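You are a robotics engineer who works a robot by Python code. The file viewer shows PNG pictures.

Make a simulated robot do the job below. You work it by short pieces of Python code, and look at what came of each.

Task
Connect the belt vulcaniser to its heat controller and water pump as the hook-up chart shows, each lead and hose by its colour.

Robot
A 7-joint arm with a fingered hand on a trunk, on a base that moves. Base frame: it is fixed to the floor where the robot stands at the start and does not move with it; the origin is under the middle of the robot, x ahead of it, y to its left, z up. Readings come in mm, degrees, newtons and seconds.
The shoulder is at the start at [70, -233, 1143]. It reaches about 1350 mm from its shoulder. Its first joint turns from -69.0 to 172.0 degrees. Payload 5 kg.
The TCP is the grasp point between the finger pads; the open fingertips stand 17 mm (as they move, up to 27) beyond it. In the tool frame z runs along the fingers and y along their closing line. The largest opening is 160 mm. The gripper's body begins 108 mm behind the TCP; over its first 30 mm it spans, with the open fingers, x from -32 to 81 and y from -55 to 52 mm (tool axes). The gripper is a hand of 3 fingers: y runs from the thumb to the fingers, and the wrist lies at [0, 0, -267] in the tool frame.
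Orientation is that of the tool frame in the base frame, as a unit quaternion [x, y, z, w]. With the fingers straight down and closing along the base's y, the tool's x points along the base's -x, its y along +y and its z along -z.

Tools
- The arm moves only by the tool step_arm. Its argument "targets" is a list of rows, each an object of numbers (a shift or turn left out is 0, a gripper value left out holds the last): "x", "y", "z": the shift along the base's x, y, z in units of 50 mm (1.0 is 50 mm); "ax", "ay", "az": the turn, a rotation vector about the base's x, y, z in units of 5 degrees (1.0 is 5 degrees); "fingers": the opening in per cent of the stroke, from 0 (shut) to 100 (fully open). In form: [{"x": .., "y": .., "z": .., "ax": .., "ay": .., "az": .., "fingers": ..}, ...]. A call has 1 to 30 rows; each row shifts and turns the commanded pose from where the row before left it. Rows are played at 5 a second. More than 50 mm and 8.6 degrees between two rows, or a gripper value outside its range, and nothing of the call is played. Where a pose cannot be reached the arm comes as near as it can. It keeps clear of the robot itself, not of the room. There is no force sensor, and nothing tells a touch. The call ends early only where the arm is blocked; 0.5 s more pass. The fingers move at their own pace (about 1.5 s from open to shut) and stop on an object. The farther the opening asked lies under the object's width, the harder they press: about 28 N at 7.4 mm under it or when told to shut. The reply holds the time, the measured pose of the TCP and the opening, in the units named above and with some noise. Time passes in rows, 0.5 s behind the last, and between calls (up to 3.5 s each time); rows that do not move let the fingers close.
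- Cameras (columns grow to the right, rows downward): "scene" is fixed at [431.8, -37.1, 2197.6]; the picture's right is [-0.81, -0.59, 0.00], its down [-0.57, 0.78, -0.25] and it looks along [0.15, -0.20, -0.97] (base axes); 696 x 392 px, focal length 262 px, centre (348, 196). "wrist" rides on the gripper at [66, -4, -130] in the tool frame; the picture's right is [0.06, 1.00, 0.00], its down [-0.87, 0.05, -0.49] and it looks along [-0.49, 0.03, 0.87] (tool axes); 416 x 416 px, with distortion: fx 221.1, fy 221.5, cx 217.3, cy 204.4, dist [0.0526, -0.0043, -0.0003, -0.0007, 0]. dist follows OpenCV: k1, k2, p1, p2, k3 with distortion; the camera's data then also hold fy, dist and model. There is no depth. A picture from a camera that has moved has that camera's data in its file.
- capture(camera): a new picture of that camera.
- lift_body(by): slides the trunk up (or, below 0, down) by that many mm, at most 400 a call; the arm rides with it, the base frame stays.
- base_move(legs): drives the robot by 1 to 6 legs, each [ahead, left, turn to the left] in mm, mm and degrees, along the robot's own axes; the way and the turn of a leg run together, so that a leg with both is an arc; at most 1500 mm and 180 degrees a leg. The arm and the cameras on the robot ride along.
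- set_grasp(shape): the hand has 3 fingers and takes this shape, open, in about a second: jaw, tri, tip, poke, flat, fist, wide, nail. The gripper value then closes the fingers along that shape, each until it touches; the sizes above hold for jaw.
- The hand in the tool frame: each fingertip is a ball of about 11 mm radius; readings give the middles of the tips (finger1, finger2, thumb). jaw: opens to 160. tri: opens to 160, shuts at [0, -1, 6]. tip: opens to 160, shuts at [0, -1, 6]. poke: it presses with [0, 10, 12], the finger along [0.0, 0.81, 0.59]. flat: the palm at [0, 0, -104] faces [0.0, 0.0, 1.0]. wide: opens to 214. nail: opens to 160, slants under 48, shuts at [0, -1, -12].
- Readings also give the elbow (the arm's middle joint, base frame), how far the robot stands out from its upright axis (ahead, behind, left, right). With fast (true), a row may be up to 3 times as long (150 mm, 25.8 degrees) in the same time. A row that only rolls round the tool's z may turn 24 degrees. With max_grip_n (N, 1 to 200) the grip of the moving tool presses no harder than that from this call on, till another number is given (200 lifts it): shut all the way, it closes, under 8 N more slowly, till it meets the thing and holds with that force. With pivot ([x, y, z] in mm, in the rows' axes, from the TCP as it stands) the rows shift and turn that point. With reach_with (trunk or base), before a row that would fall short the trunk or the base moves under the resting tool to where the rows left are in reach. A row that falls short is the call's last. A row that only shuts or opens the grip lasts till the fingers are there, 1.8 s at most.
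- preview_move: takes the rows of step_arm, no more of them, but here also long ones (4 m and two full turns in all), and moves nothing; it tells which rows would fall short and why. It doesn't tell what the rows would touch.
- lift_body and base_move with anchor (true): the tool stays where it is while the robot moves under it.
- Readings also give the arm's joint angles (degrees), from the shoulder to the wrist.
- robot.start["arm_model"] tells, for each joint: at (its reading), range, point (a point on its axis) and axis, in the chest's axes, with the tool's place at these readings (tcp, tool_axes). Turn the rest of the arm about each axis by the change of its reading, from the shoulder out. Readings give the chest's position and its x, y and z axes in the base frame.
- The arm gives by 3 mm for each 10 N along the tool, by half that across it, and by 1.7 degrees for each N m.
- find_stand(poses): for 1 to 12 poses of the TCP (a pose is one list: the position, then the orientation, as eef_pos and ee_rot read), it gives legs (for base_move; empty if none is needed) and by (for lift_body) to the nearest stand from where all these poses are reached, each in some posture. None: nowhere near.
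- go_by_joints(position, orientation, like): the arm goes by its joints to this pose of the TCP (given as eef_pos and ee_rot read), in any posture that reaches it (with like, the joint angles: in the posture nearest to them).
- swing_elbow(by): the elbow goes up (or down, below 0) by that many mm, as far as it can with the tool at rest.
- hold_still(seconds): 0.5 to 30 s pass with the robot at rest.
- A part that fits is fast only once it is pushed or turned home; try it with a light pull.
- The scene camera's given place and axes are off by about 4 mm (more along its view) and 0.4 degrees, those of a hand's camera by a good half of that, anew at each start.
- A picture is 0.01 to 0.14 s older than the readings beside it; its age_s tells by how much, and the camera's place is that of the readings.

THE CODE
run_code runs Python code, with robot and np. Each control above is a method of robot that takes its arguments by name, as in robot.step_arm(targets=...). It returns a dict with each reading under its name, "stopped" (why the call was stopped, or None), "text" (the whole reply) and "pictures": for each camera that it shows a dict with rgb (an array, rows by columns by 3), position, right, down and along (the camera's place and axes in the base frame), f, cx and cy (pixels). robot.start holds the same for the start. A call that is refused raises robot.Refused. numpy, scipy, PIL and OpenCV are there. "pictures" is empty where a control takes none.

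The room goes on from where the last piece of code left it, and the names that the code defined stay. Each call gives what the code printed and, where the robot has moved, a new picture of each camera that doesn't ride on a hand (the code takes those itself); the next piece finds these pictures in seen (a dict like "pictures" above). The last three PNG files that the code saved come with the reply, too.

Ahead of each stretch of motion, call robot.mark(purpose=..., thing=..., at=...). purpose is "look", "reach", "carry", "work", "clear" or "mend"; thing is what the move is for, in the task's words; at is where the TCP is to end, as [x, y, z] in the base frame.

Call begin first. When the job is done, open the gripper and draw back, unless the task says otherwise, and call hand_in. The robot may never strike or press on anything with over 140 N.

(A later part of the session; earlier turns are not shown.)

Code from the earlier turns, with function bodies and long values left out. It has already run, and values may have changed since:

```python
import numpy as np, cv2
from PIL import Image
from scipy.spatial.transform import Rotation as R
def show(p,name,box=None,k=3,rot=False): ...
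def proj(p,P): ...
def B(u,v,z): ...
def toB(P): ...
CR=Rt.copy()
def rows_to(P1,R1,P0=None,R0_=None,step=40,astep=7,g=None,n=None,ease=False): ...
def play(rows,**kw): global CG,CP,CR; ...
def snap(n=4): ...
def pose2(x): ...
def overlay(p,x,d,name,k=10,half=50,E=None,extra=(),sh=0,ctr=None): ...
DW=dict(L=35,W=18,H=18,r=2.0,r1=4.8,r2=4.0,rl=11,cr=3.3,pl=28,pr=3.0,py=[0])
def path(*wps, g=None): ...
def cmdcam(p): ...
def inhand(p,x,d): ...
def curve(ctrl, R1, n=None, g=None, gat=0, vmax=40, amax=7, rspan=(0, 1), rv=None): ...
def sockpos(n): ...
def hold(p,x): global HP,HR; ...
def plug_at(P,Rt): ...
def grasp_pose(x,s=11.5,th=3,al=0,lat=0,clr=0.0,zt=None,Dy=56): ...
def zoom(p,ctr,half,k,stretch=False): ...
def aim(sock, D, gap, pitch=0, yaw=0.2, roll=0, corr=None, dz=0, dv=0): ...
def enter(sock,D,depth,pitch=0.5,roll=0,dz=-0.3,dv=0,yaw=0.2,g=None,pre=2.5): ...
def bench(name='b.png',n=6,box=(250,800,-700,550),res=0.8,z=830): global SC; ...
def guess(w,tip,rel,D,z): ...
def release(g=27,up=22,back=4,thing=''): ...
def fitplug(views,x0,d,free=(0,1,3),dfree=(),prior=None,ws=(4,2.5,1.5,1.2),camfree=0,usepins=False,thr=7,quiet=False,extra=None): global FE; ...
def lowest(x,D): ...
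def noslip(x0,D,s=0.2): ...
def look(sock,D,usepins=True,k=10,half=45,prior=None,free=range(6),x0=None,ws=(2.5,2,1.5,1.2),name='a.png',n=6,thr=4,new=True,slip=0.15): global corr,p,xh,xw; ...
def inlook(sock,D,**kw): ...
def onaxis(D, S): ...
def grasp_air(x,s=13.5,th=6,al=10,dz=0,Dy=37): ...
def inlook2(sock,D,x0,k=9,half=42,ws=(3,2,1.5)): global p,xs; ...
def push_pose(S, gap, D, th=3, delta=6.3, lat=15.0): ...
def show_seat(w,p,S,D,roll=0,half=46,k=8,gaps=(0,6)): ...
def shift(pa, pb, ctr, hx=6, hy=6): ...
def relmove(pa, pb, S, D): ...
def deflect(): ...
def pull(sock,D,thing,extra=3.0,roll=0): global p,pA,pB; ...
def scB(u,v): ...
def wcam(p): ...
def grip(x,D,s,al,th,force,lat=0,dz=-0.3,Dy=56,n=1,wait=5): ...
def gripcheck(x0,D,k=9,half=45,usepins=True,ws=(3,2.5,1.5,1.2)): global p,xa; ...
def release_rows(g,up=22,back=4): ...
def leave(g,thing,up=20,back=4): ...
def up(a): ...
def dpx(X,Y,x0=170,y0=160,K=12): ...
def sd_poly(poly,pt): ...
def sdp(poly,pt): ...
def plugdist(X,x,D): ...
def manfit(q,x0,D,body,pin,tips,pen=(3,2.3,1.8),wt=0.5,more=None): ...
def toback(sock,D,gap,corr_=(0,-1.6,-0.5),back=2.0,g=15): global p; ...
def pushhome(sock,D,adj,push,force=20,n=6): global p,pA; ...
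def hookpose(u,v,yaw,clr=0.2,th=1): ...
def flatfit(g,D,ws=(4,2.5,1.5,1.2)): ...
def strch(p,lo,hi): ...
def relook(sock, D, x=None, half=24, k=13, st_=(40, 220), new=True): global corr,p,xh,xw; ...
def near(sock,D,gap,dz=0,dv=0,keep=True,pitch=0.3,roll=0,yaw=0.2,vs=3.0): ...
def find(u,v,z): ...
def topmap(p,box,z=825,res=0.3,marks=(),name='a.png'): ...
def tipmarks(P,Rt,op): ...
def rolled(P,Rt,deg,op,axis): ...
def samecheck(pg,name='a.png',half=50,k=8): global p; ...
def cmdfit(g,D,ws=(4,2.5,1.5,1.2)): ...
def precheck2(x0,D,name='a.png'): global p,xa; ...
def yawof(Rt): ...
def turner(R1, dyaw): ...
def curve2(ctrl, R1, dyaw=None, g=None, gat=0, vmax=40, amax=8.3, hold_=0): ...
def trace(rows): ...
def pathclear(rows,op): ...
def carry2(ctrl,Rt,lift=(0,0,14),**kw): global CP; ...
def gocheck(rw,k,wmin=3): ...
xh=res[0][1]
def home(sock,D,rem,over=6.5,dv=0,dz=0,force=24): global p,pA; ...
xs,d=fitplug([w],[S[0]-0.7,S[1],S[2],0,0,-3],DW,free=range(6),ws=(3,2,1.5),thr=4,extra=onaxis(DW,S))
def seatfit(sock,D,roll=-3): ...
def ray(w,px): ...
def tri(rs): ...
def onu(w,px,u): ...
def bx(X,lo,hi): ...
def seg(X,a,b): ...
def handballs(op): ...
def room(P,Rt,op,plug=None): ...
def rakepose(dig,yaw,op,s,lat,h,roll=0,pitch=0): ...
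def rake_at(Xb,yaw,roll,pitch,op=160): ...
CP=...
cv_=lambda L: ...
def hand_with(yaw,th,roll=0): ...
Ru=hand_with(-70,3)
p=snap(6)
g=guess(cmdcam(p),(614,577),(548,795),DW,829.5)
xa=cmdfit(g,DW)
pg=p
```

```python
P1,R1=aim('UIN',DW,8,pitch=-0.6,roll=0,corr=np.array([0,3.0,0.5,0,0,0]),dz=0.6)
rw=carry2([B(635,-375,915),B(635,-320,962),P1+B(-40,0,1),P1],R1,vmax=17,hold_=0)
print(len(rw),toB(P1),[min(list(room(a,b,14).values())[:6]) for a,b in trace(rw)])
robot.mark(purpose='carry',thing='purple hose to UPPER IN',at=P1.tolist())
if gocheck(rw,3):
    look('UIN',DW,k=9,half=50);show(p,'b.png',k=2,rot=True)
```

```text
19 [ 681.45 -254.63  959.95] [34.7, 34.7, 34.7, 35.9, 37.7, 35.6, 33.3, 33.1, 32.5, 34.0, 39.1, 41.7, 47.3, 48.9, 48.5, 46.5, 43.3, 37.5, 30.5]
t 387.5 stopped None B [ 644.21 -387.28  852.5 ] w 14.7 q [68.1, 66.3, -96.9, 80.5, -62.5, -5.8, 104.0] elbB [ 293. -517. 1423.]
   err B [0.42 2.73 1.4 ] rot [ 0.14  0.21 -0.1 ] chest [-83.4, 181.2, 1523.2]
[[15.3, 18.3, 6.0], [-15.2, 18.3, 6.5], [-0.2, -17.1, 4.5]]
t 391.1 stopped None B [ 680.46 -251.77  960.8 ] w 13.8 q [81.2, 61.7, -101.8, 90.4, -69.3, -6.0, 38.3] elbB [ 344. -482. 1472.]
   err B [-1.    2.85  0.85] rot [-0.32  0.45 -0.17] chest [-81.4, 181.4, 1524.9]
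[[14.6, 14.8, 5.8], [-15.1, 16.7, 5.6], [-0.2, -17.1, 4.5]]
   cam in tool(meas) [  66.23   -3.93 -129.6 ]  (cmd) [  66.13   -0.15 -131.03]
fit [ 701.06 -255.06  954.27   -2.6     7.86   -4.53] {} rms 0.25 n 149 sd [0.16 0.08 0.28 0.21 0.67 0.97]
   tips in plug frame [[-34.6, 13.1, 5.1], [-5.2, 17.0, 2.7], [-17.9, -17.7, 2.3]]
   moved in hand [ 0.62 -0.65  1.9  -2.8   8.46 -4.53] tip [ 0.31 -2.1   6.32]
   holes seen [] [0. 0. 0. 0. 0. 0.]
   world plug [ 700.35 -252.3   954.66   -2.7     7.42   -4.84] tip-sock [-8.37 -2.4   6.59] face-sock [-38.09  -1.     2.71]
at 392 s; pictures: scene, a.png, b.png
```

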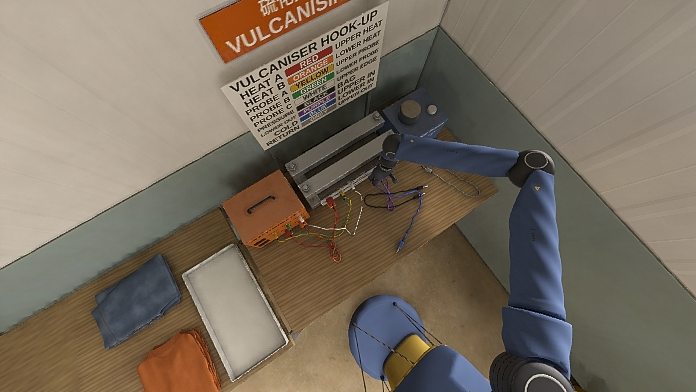

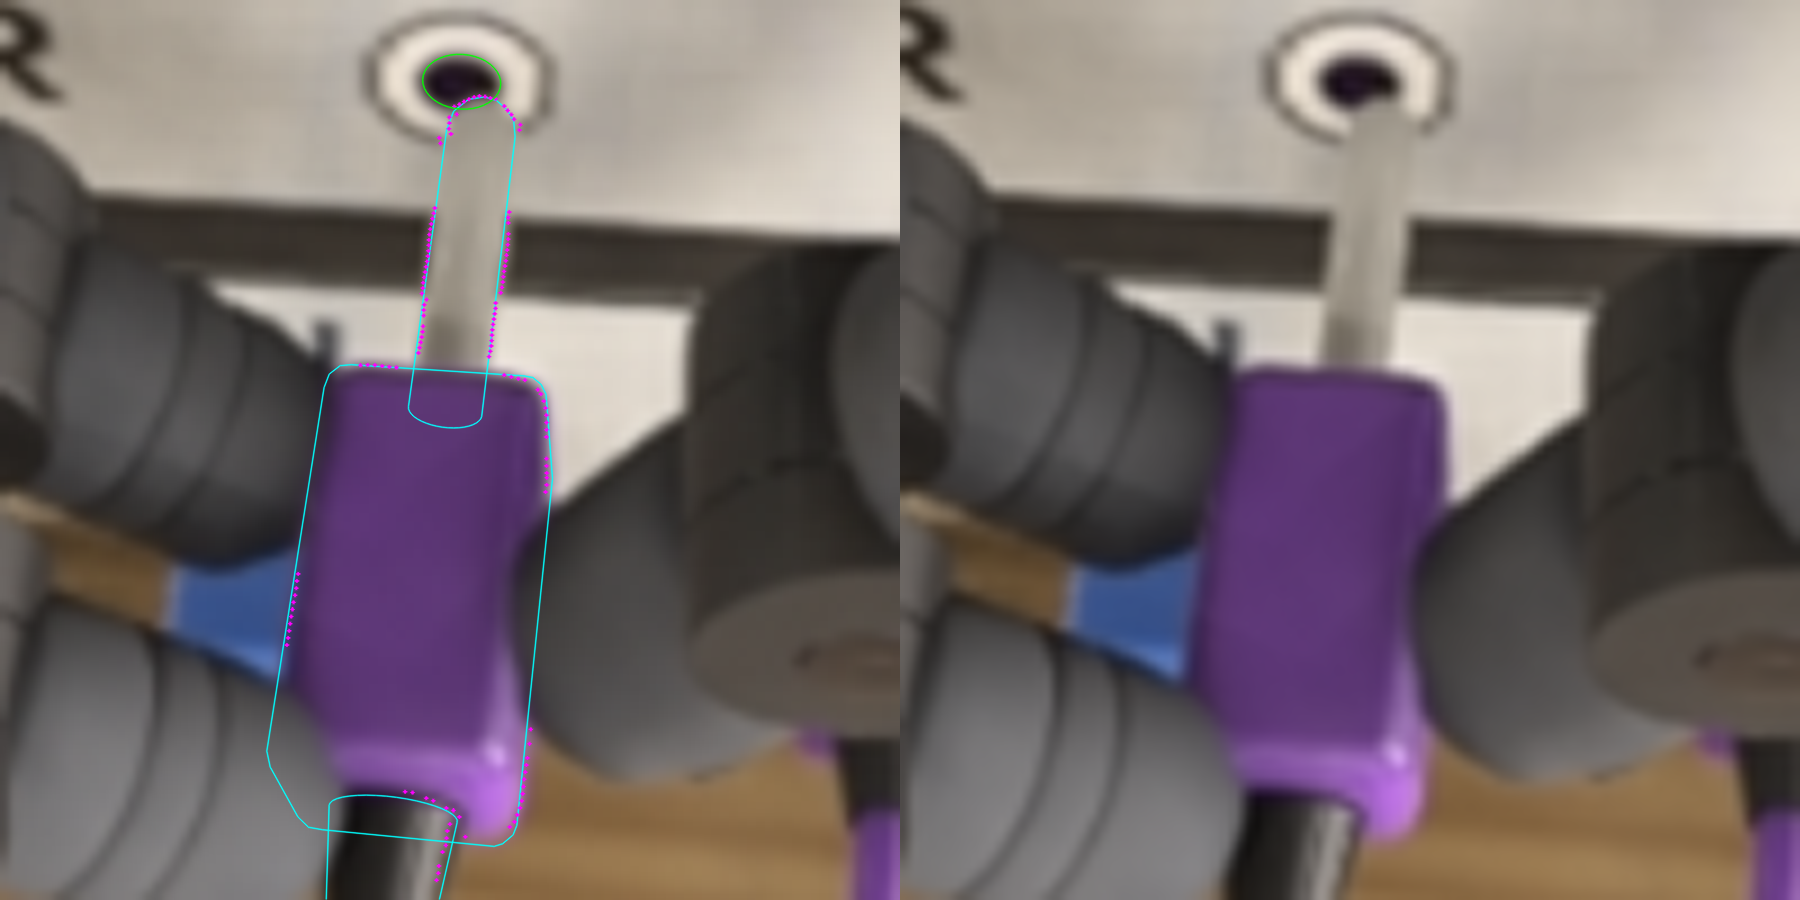

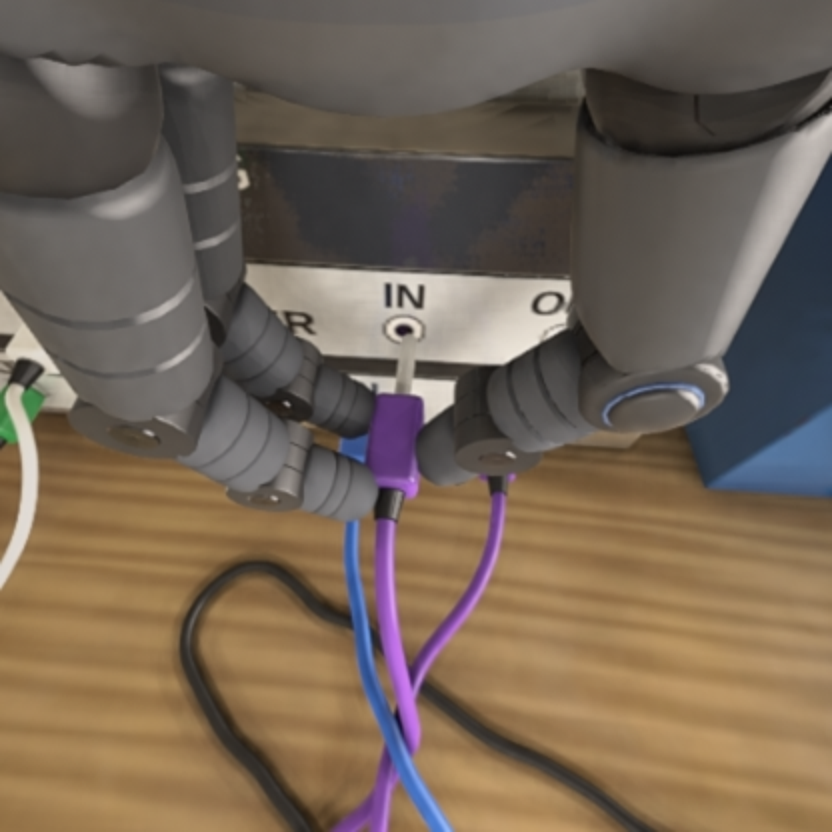

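```python
q=cmdcam(p);tp=np.array(p['r']['fingertips'])@p['cr'].T+p['cp']
tp0=np.array(pg['r']['fingertips'])@pg['cr'].T+pg['cp'];print('at grip',[round(min(plugdist(X,xa,DW)),2) for X in tp0],'now',[round(min(plugdist(X,xh,DW)),2) for X in tp])
d0=[min(plugdist(X,xa,DW)) for X in tp0]
for wt in (1.0,0.4):
  for x0 in (xh,xh+[1,0,-2,0,5,-8]):
    x,d=fitplug([q],x0,DW,free=range(6),usepins=True,ws=(2.5,2,1.5,1.2),thr=4,extra=lambda x:np.array([(min(plugdist(X,x,DW))-dd)/wt for X,dd in zip(tp,d0)]))
    inhand(p,x,DW);t_,Rm_=pose2(x);print([round(min(plugdist(X,x,DW)),2) for X in tp],'tip',toB(t_+Rm_@[30,0,0]))
c=proj(q,pose2(x)[0])[0]
Image.fromarray(np.hstack([overlay(q,x,DW,None,9,50,FE[0][0],ctr=c),zoom(strch(p,10,160),c,50,9)])).save('a.png')
```

```text
at grip [np.float64(9.57), np.float64(9.55), np.float64(8.5)] now [np.float64(5.06), np.float64(8.2), np.float64(9.0)]
fit [ 702.71 -255.03  952.1    -2.74    9.22   -5.09] {} rms 0.26 n 162 sd [0.33 0.08 0.52 0.21 0.67 1.08]
   tips in plug frame [[-35.8, 12.6, 8.5], [-6.5, 16.6, 5.4], [-19.0, -18.2, 4.9]]
[np.float64(5.43), np.float64(7.83), np.float64(9.42)] tip [ 732.29 -256.44  956.91]
fit [ 702.76 -255.02  952.     -2.89    9.31   -4.43] {} rms 0.26 n 160 sd [0.34 0.08 0.54 0.21 0.68 1.09]
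   tips in plug frame [[-35.8, 12.5, 8.5], [-6.5, 16.6, 5.3], [-19.0, -18.2, 5.3]]
[np.float64(5.45), np.float64(7.85), np.float64(9.44)] tip [ 732.32 -256.51  956.85]
fit [ 703.08 -255.01  951.58   -2.8     9.69   -3.58] {} rms 0.46 n 158 sd [0.39 0.08 0.58 0.22 0.72 1.13]
   tips in plug frame [[-36.0, 12.7, 9.0], [-6.7, 16.6, 5.6], [-19.2, -18.1, 6.1]]
[np.float64(5.77), np.float64(7.88), np.float64(9.39)] tip [ 732.61 -256.46  956.63]
fit [ 702.8  -255.02  951.94   -2.75    9.26   -3.25] {} rms 0.48 n 161 sd [0.34 0.08 0.53 0.21 0.65 1.01]
   tips in plug frame [[-35.9, 12.8, 8.3], [-6.5, 16.7, 5.0], [-19.1, -18.0, 5.7]]
[np.float64(5.61), np.float64(7.97), np.float64(9.28)] tip [ 732.37 -256.45  956.76]
at 392 s; pictures: a.png
```

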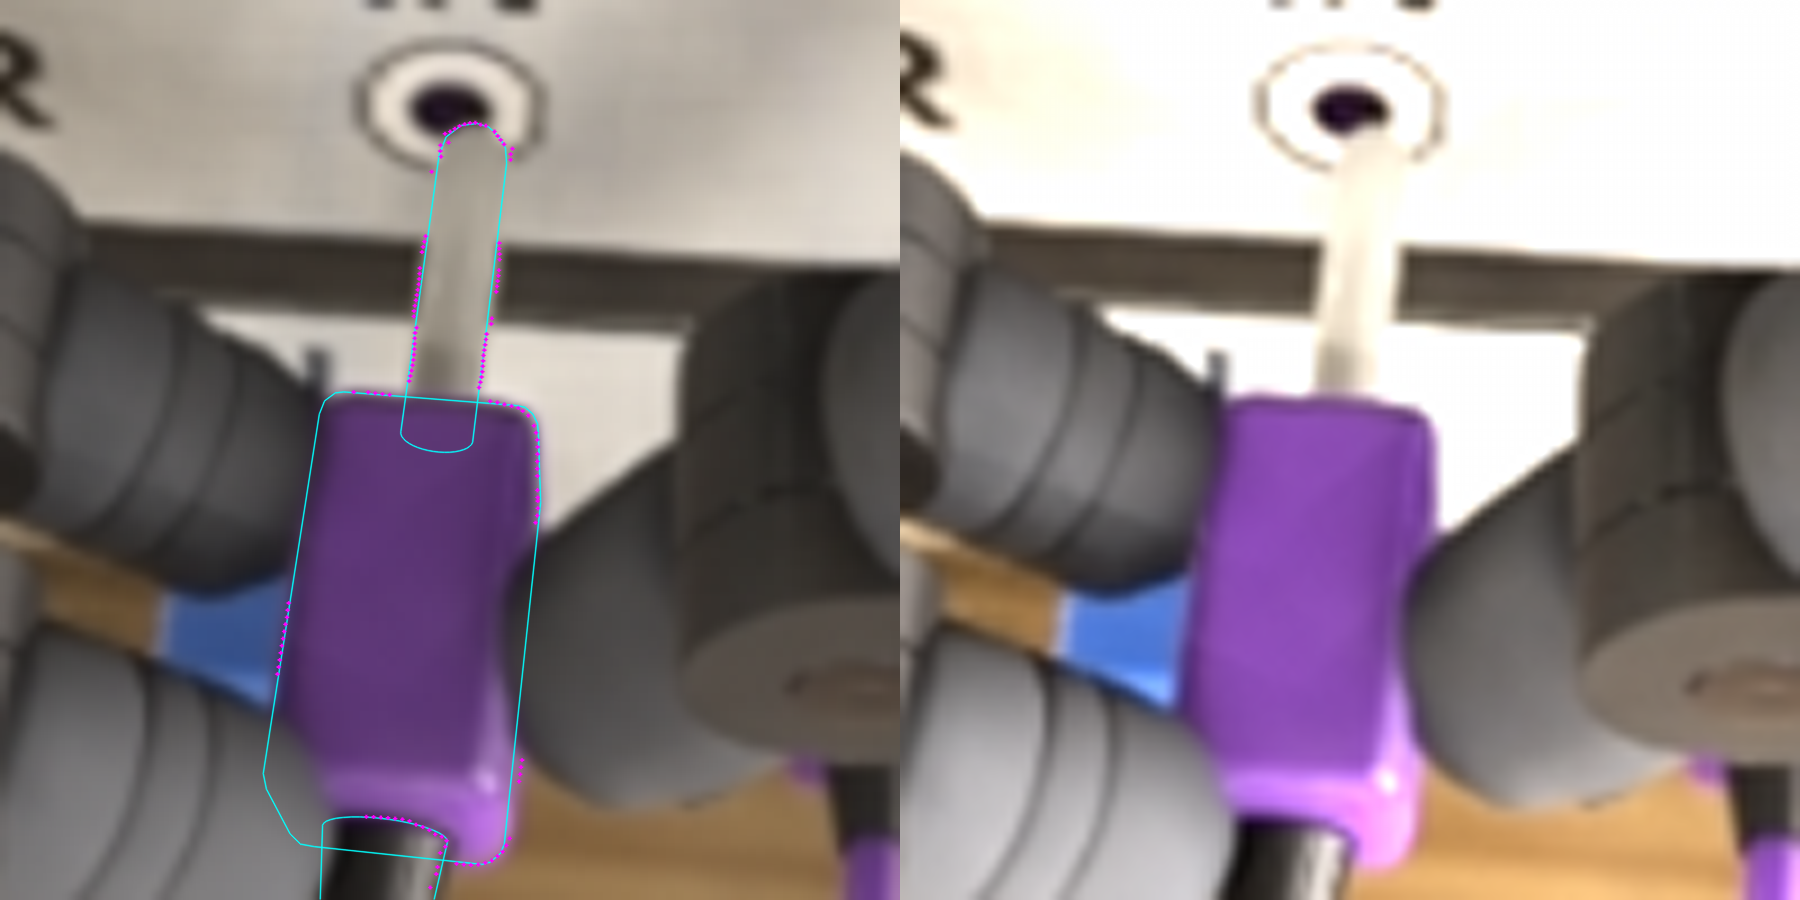

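```python
xh=(xh+x)/2;print(xh);hold(p,xh)
P1,R1=aim('UIN',DW,2.2,pitch=0.8,roll=xh[5],corr=corr,dz=0.3,yaw=0.2)
print(toB(P1-CP),room(P1,R1,14),room(P1+B(14,0,0),R1,14))
robot.mark(purpose='work',thing='purple hose into UPPER IN',at=(P1+B(32,0,0)).tolist())
r=play(rows_to(P1,R1,n=4));print(r['fingertips'])
pq=p;look('UIN',DW,k=9,half=50,slip=0.5)
```

```text
[ 701.93 -255.04  953.1    -2.67    8.56   -3.89]
[ 6.14 -0.15  1.04] {'platen': 18.9, 'beam': 28.5, 'rod': 88.1, 'pump': 130.4, 'seated': 44.2, 'hoseA': 59.0, 'bench': 120.8} {'platen': 4.9, 'beam': 14.5, 'rod': 80.0, 'pump': 126.9, 'seated': 44.1, 'hoseA': 59.0, 'bench': 120.8}
t 393.2 stopped None B [ 687.05 -250.55  961.5 ] w 14.2 q [84.2, 57.1, -105.5, 82.9, -73.9, 2.4, 33.3] elbB [ 374. -450. 1476.]
   err B [-0.54  4.22  0.51] rot [-0.11  0.13 -0.25] chest [-82.7, 180.6, 1522.4]
[[14.9, 15.8, 5.0], [-15.1, 16.7, 5.6], [0.4, -17.3, 4.3]]
   cam in tool(meas) [  66.85   -4.47 -130.3 ]  (cmd) [  66.88    0.27 -130.92]
fit [ 707.96 -254.4   952.64   -0.44    8.02   -6.58] {} rms 0.19 n 167 sd [0.23 0.08 0.49 0.2  0.68 1.2 ]
   tips in plug frame [[-35.7, 12.9, 11.6], [-6.8, 16.8, 4.4], [-19.2, -18.5, 4.6]]
   moved in hand [ 1.   -0.23  1.2  -0.64  7.22 -2.69] tip [ 0.71 -0.57  4.97]
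   holes seen [] [0. 0. 0. 0. 0. 0.]
   world plug [ 707.21 -250.57  953.03   -0.63    7.81   -6.68] tip-sock [-1.51  0.41  5.16] face-sock [-31.23   0.74   1.08]
at 394 s; pictures: scene, a.png
```

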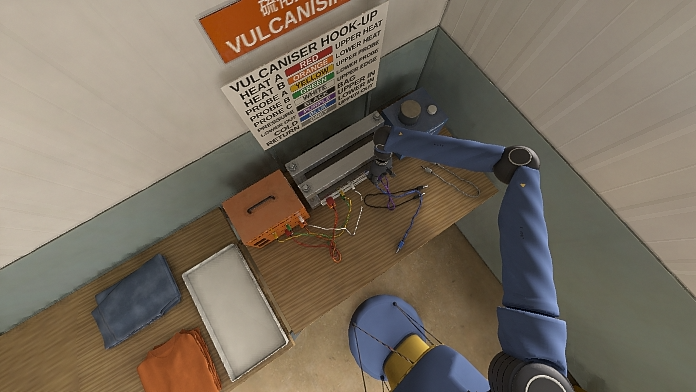

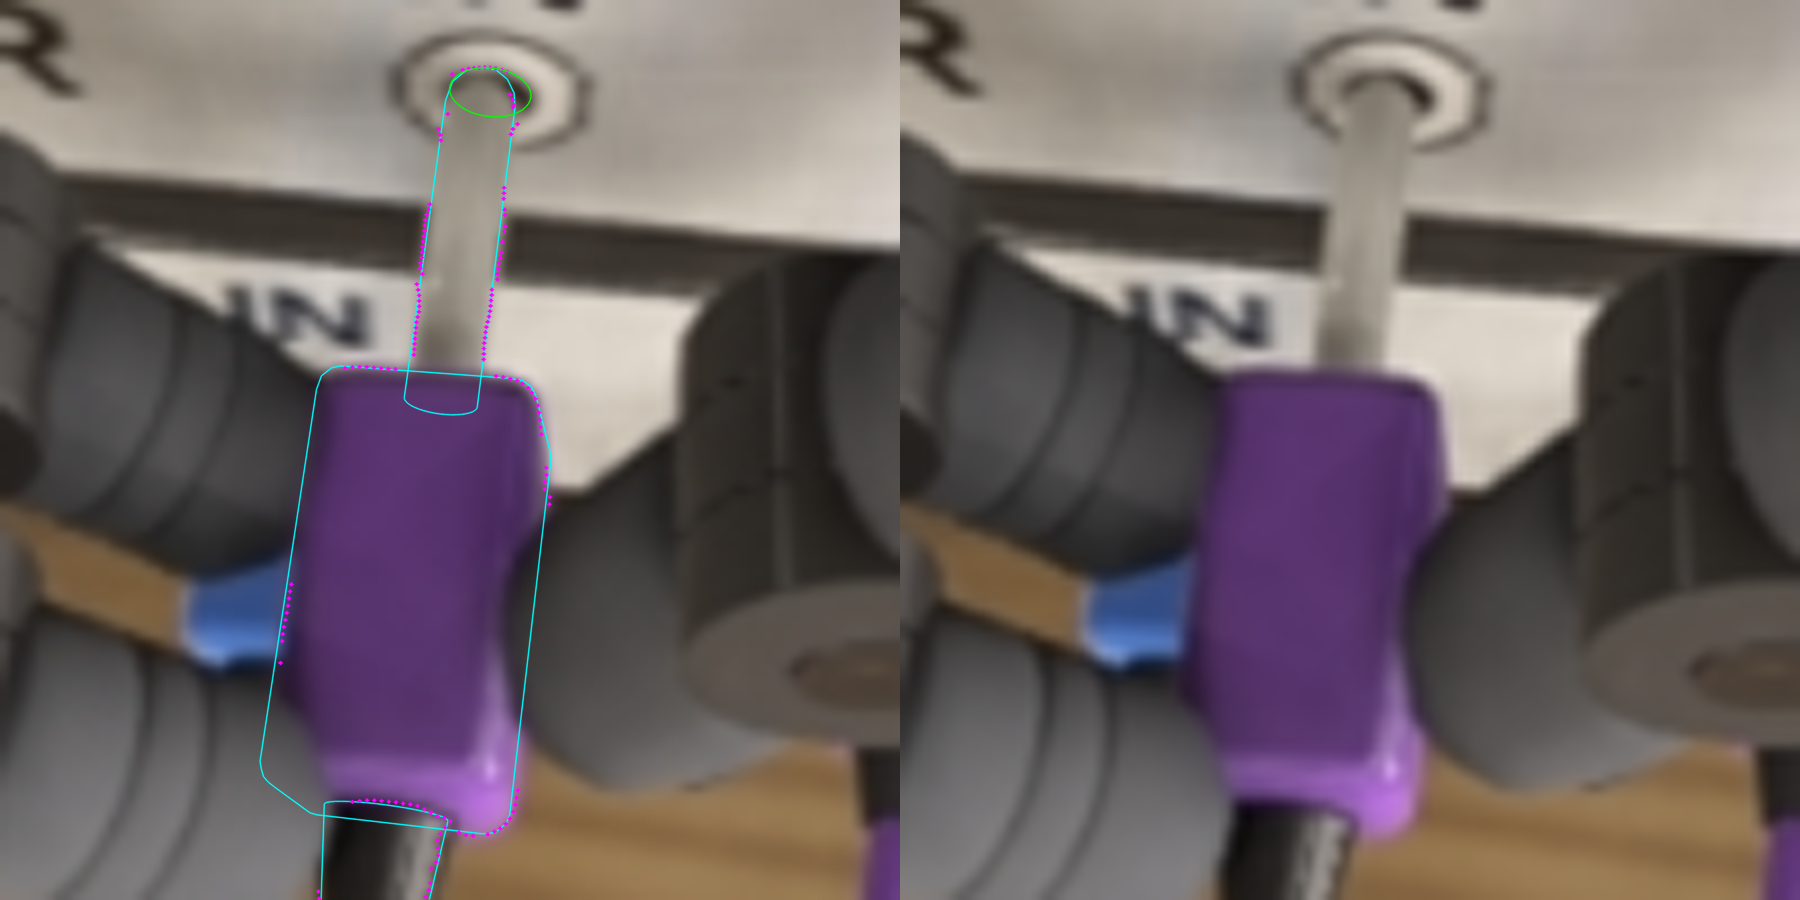

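```python
c=(212,190)
Image.fromarray(np.hstack([zoom(strch(pq,10,220),c,48,10),zoom(strch(p,10,220),c,48,10)])).save('a.png')
q=cmdcam(p)
x,d=fitplug([q],xh,DW,free=range(6),usepins=False,ws=(2,1.5,1.2),thr=4);inhand(p,x,DW);t_,Rm_=pose2(x);print('tip-sock',toB(t_+Rm_@[30,0,0])+corr[:3]-sockpos('UIN'))
overlay(q,x,DW,'b.png',10,48,FE[0][0],ctr=c)
```

```text
fit [ 708.15 -254.31  951.55   -0.38    5.89   -5.17] {} rms 0.18 n 88 sd [0.26 0.12 0.71 0.31 1.19 1.05]
   tips in plug frame [[-36.1, 13.2, 11.0], [-7.0, 16.8, 4.8], [-19.5, -18.5, 5.5]]
tip-sock [-1.2   0.63  3.07]
at 394 s; pictures: a.png, b.png
```

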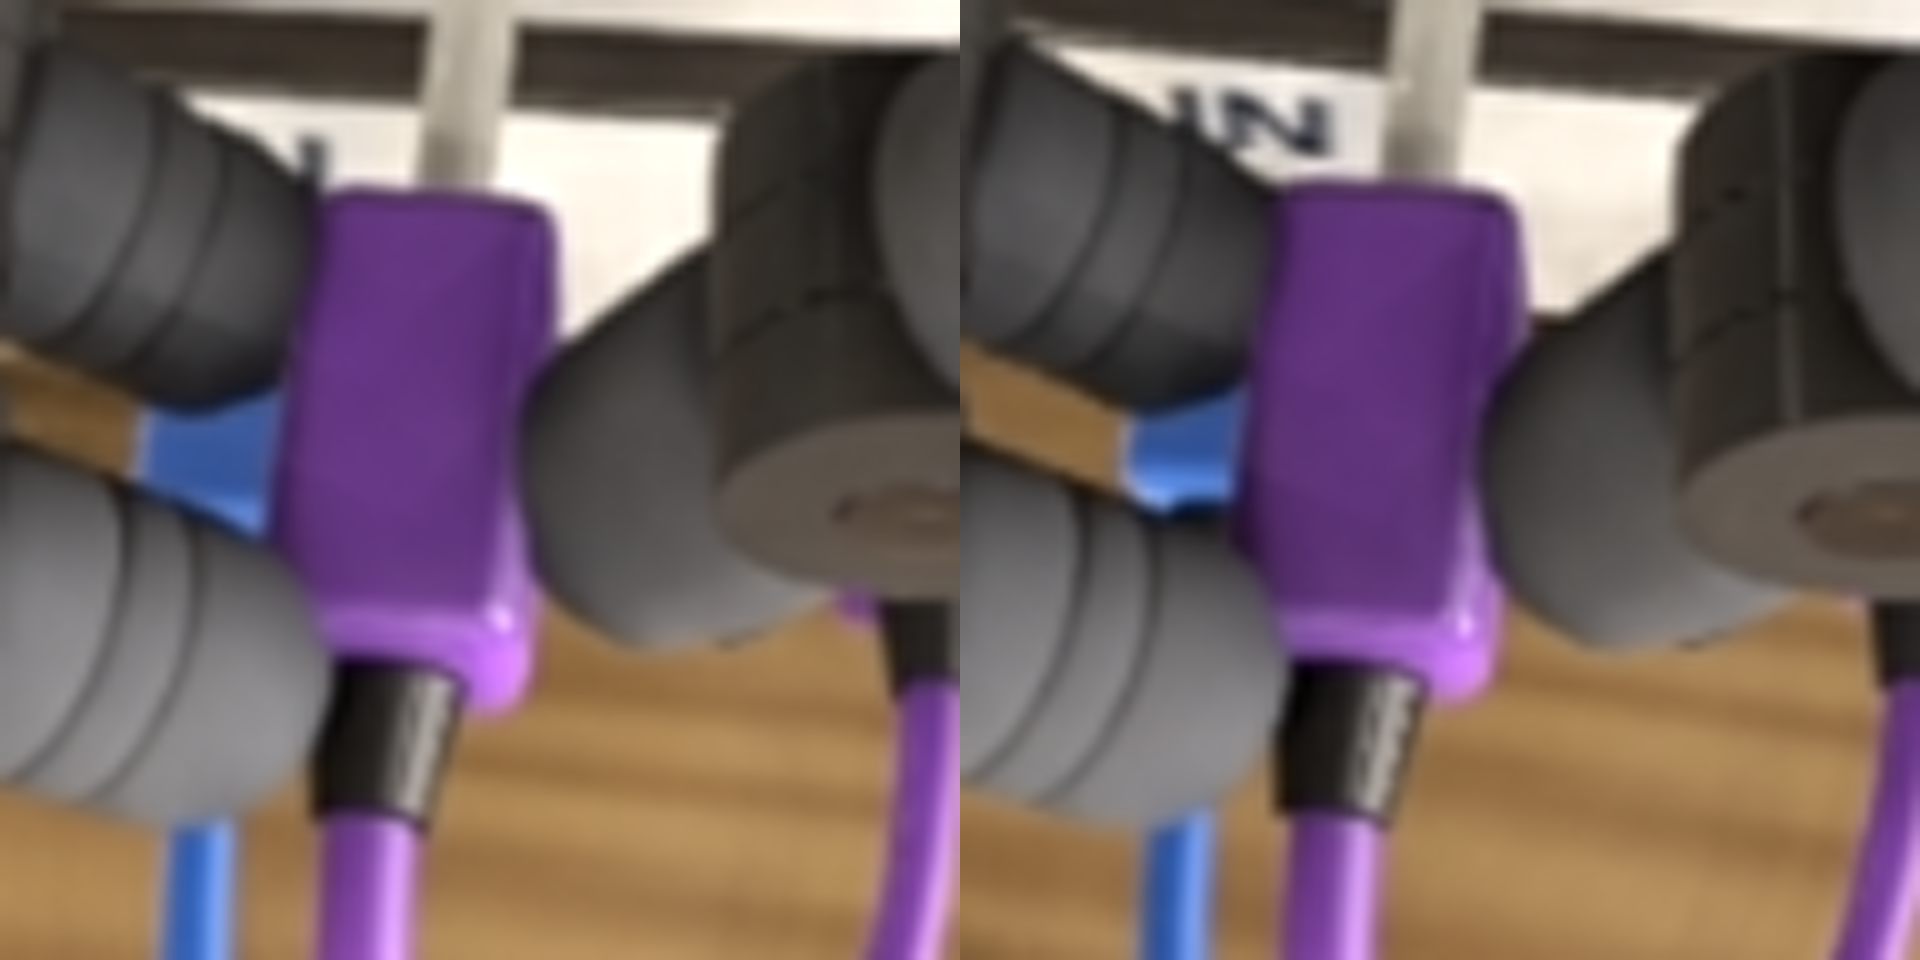

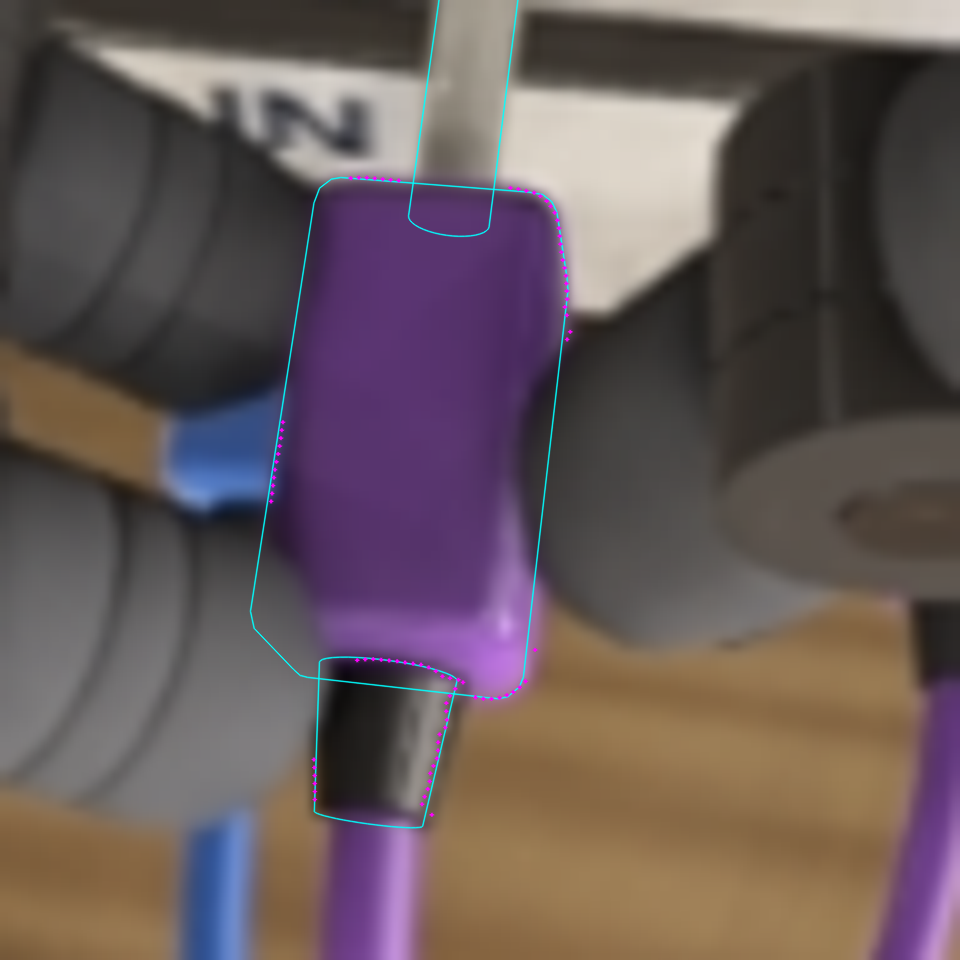

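```python
xh=x;hold(p,xh)
r=play(path((CP+B(0,-0.5,-3.8),CR,1),(CP+B(2.8,-0.5,-4.0),CR,1)));print(r['fingertips'])
pq=p;relook('UIN',DW,half=30,k=12)
```

```text
t 397.5 stopped None B [ 689.73 -251.14  957.  ] w 12.8 q [83.8, 56.7, -105.5, 82.0, -73.8, 2.5, 32.9] elbB [ 380. -446. 1477.]
   err B [-0.66  4.14  0.01] rot [-0.03  0.27 -0.26] chest [-82.6, 180.5, 1522.4]
[[15.3, 16.7, 6.2], [-15.1, 16.7, 5.6], [0.7, -18.6, 5.1]]
   cam in tool(meas) [  66.15   -5.   -129.96]  (cmd) [  65.96   -0.56 -130.21]
   holes [] corr [-0.42  3.38 -0.31] tip-sock [ 1.94 -0.43 -1.79] [-0.59  5.59 -5.23]
at 398 s; pictures: scene, a.png
```

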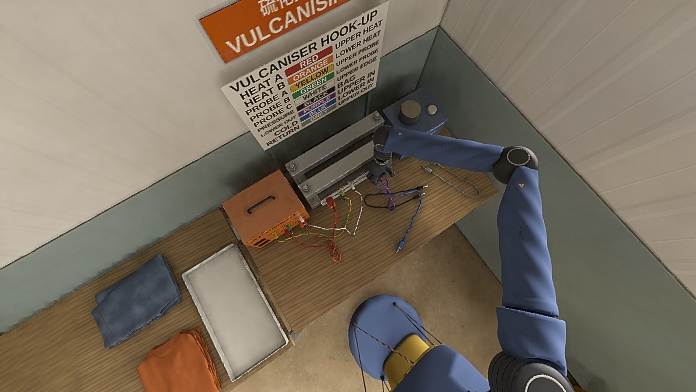

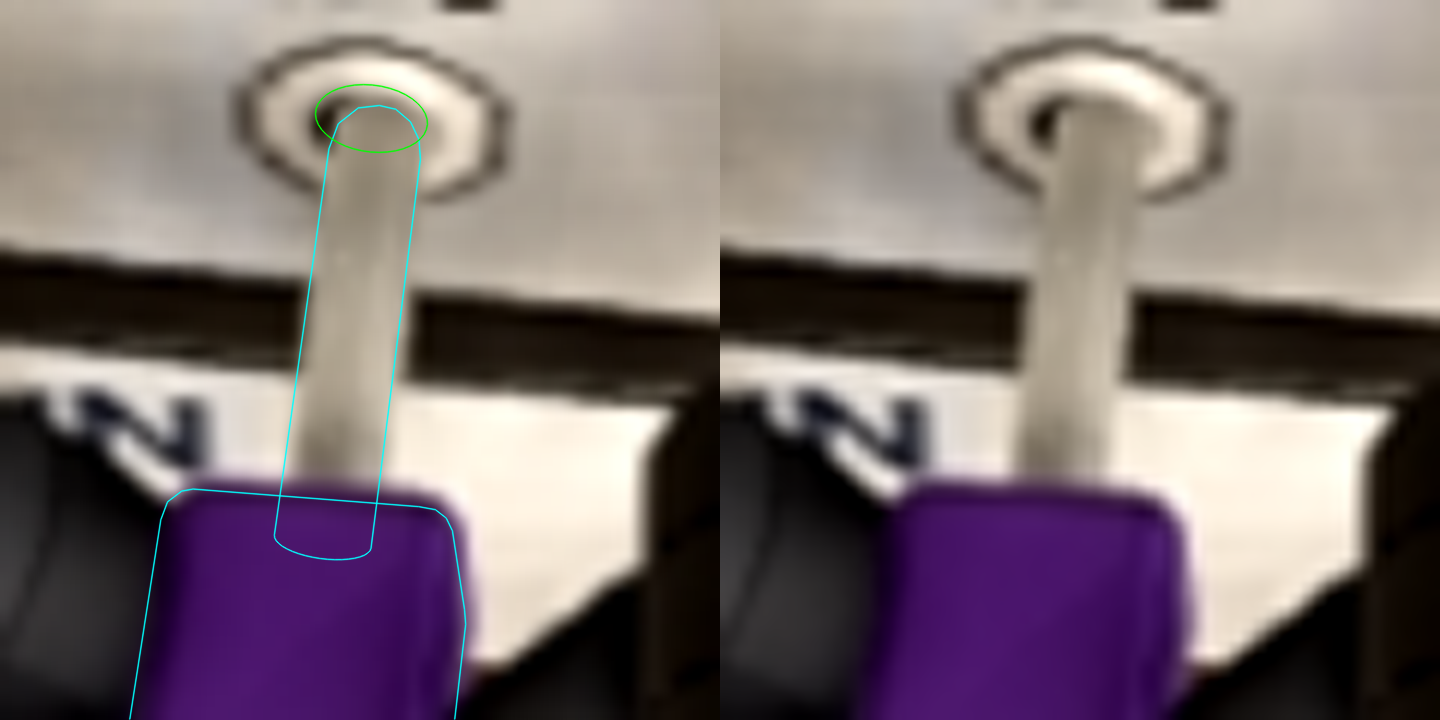

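```python
r=play(path((CP+B(0.3,1.0,-1.6),CR,1),(CP+B(6,1.0,-1.4),CR,2)));print(r['fingertips'])
pq=p;p=snap(4);q=cmdcam(p)
x,d=fitplug([q],plug_at(p['cp'],p['cr'])+[0,-0.7,0.5,0,2,0],DW,free=range(6),usepins=False,ws=(2.5,2,1.5,1.2),thr=4);inhand(p,x,DW)
relook('UIN',DW,x=x,half=34,k=12,new=False);print(deflect())
```

```text
t 398.6 stopped None B [ 695.2  -251.74  957.2 ] w 14.3 q [83.7, 56.2, -105.5, 81.0, -73.7, 2.7, 32.3] elbB [ 384. -445. 1473.]
   err B [-1.19  2.54  1.61] rot [-0.11  0.13 -0.14] chest [-82.8, 180.8, 1522.4]
[[15.3, 16.7, 6.2], [-15.1, 16.7, 5.6], [-0.3, -17.5, 3.6]]
   cam in tool(meas) [  65.96   -5.58 -129.29]  (cmd) [  66.84   -2.59 -130.95]
fit [ 717.53 -253.61  947.8     0.58    8.58   -5.3 ] {} rms 0.2 n 96 sd [0.26 0.12 0.71 0.3  1.16 0.93]
   tips in plug frame [[-36.9, 14.5, 10.2], [-7.4, 16.8, 3.5], [-19.4, -18.5, 5.4]]
   holes [] corr [-0.98  1.69  0.93] tip-sock [ 7.79 -0.33  1.15] [ 0.56  8.37 -5.4 ]
-0.4415547258617854
at 399 s; pictures: scene, a.png
```

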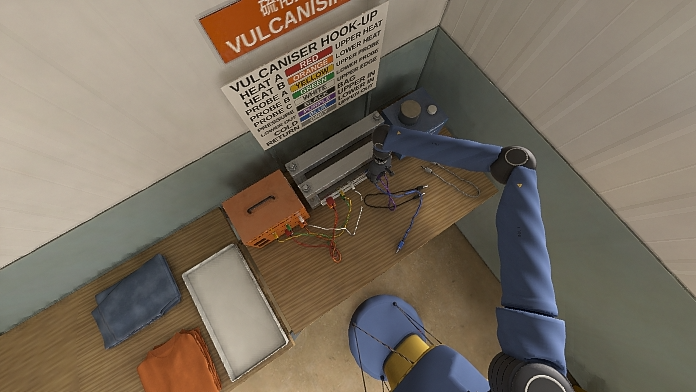

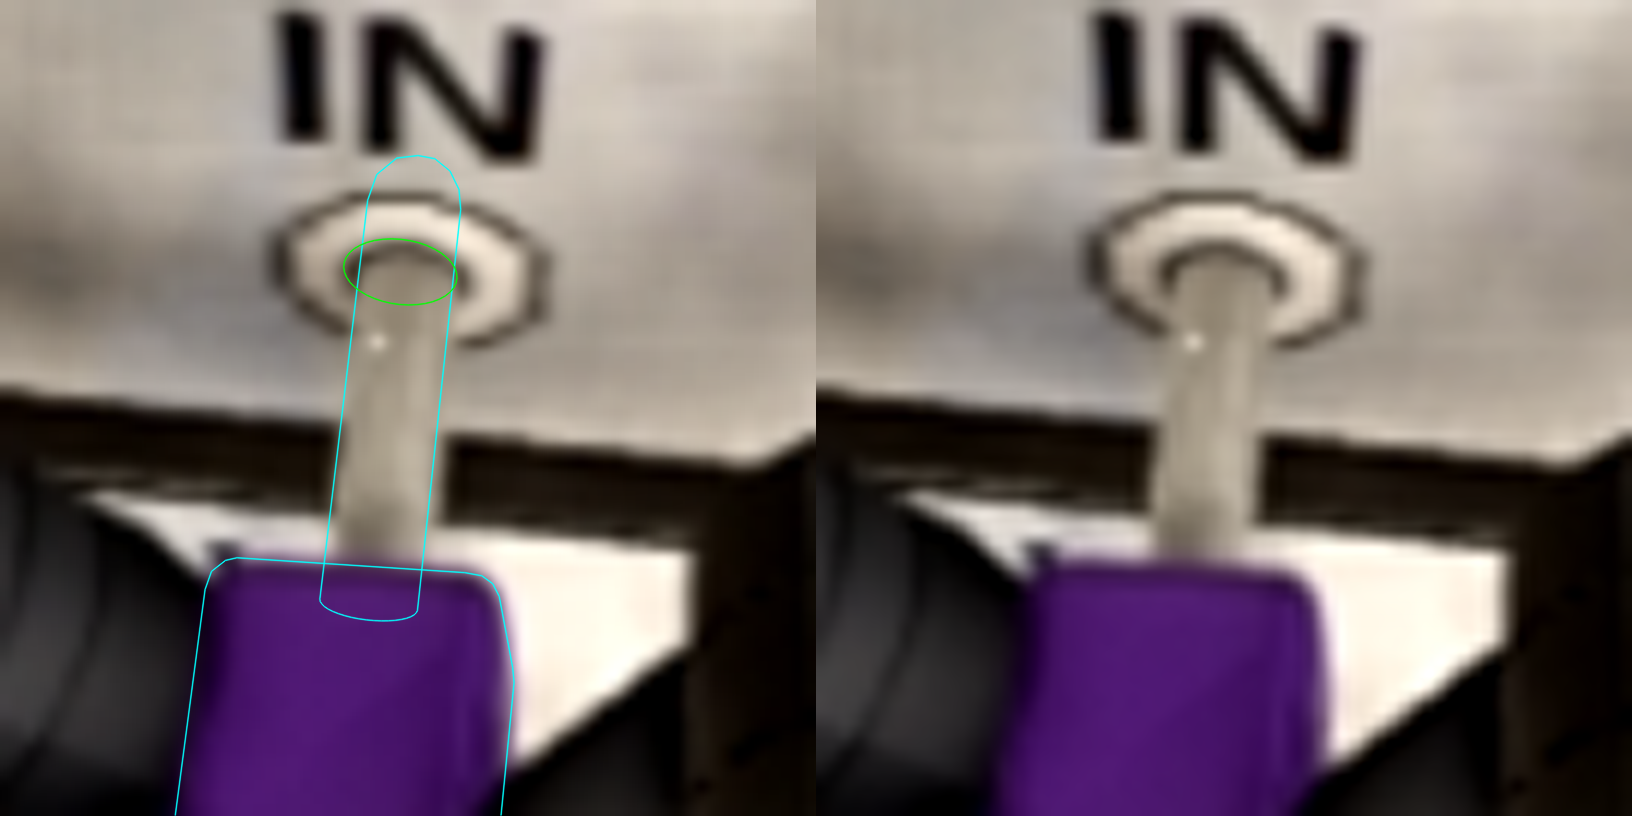

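```python
xh=x;hold(p,xh)
R2=R.from_rotvec(toB(np.eye(3)).T[:,1]*0+B(0,1,0)*-2.0,degrees=True).as_matrix()@CR
P2=CP+B(8.5,0,2.9);print(room(P2+B(-1,2.5,1),R2,14))
r=play(path((CP+B(2.5,0,1.6),CR,1),(P2,R2,3)));print(r['fingertips'])
pq=p;p=snap(4);q=cmdcam(p)
x,d=fitplug([q],plug_at(p['cp'],p['cr'])+[0,0,-1,0,-5,0],DW,free=range(6),usepins=False,ws=(2.5,2,1.5,1.2),thr=4);inhand(p,x,DW)
relook('UIN',DW,x=x,half=48,k=9,new=False);print(deflect())
```

```text
{'platen': 4.7, 'beam': 16.4, 'rod': 83.1, 'pump': 129.7, 'seated': 43.0, 'hoseA': 59.2, 'bench': 119.7}
t 400.0 stopped None B [ 701.2  -252.88  958.8 ] w 14.8 q [83.7, 56.5, -105.1, 81.3, -72.8, 1.6, 32.4] elbB [ 379. -445. 1474.]
   err B [-3.7   1.39  0.31] rot [-0.13  0.6  -0.24] chest [-83.8, 181.0, 1521.2]
[[15.4, 17.8, 4.7], [-15.1, 16.7, 5.6], [-0.3, -17.5, 3.6]]
   cam in tool(meas) [  66.     -4.33 -130.63]  (cmd) [  68.24   -2.24 -131.41]
fit [ 722.65 -252.85  958.32    3.22    4.24    2.6 ] {} rms 0.19 n 108 sd [0.31 0.21 0.6  0.39 1.2  1.16]
   tips in plug frame [[-33.8, 17.2, -1.8], [-3.7, 16.1, -6.8], [-17.8, -18.0, -1.4]]
   holes [] corr [-3.3   1.05  0.25] tip-sock [10.81  1.12  8.51] [3.09 3.61 2.46]
-1.859396023923681
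at 400 s; pictures: scene, a.png
```

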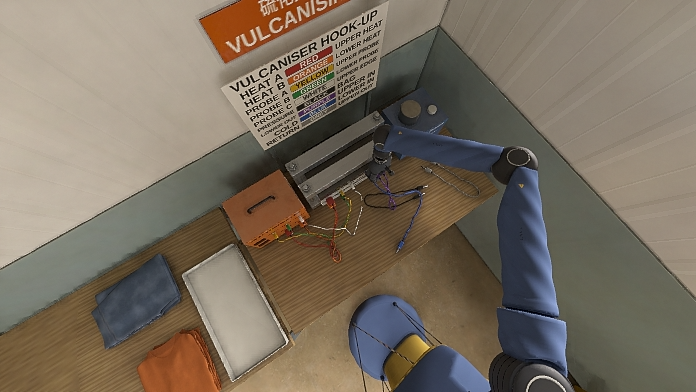

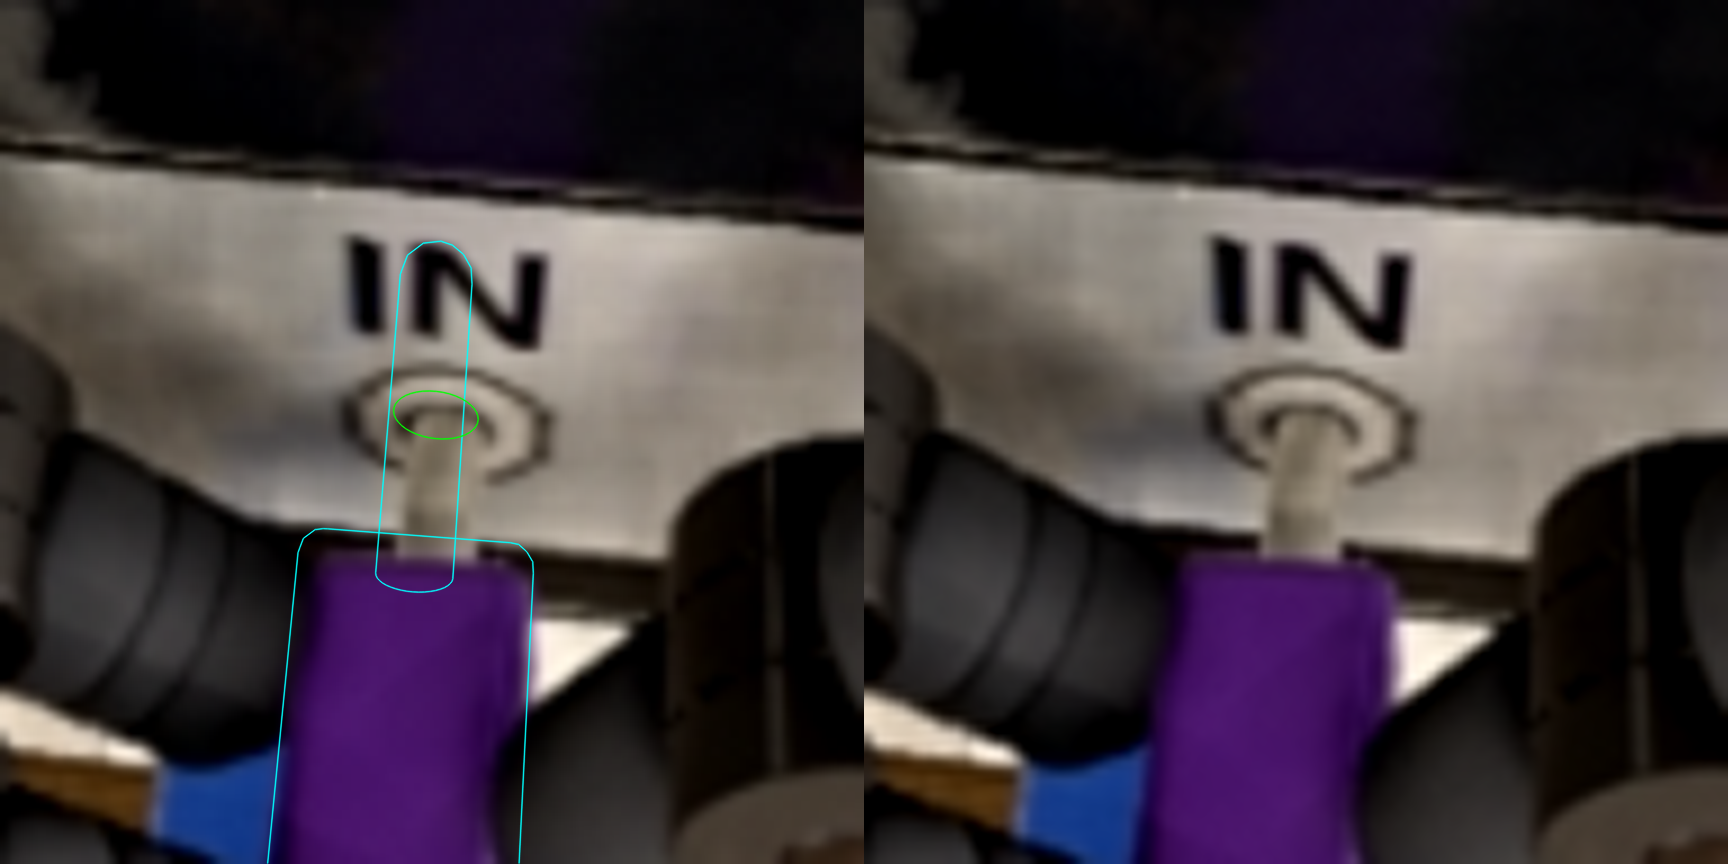

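```python
S=sockpos('UIN')
inlook2('UIN',DW,[S[0]-16.5,S[1],S[2]-1,0,4,-4],half=50,ws=(2.5,2,1.5));print(xs)
```

```text
   cam in tool(meas) [  66.     -4.33 -130.63]  (cmd) [  68.24   -2.24 -131.41]
fit [ 721.8  -252.27  950.61    1.37    4.24   -4.28] {} rms 0.25 n 123 sd [0.23 0.11 0.34 0.26 0.92 0.94]
   holes [] face-sock [-16.63  -0.96  -1.34]
   tips [[-36.5, 17.1, 7.4], [-6.4, 17.1, 2.0], [-19.6, -17.6, 6.0]]
[ 721.8  -252.27  950.61    1.37    4.24   -4.28]
at 400 s; pictures: a.png
```

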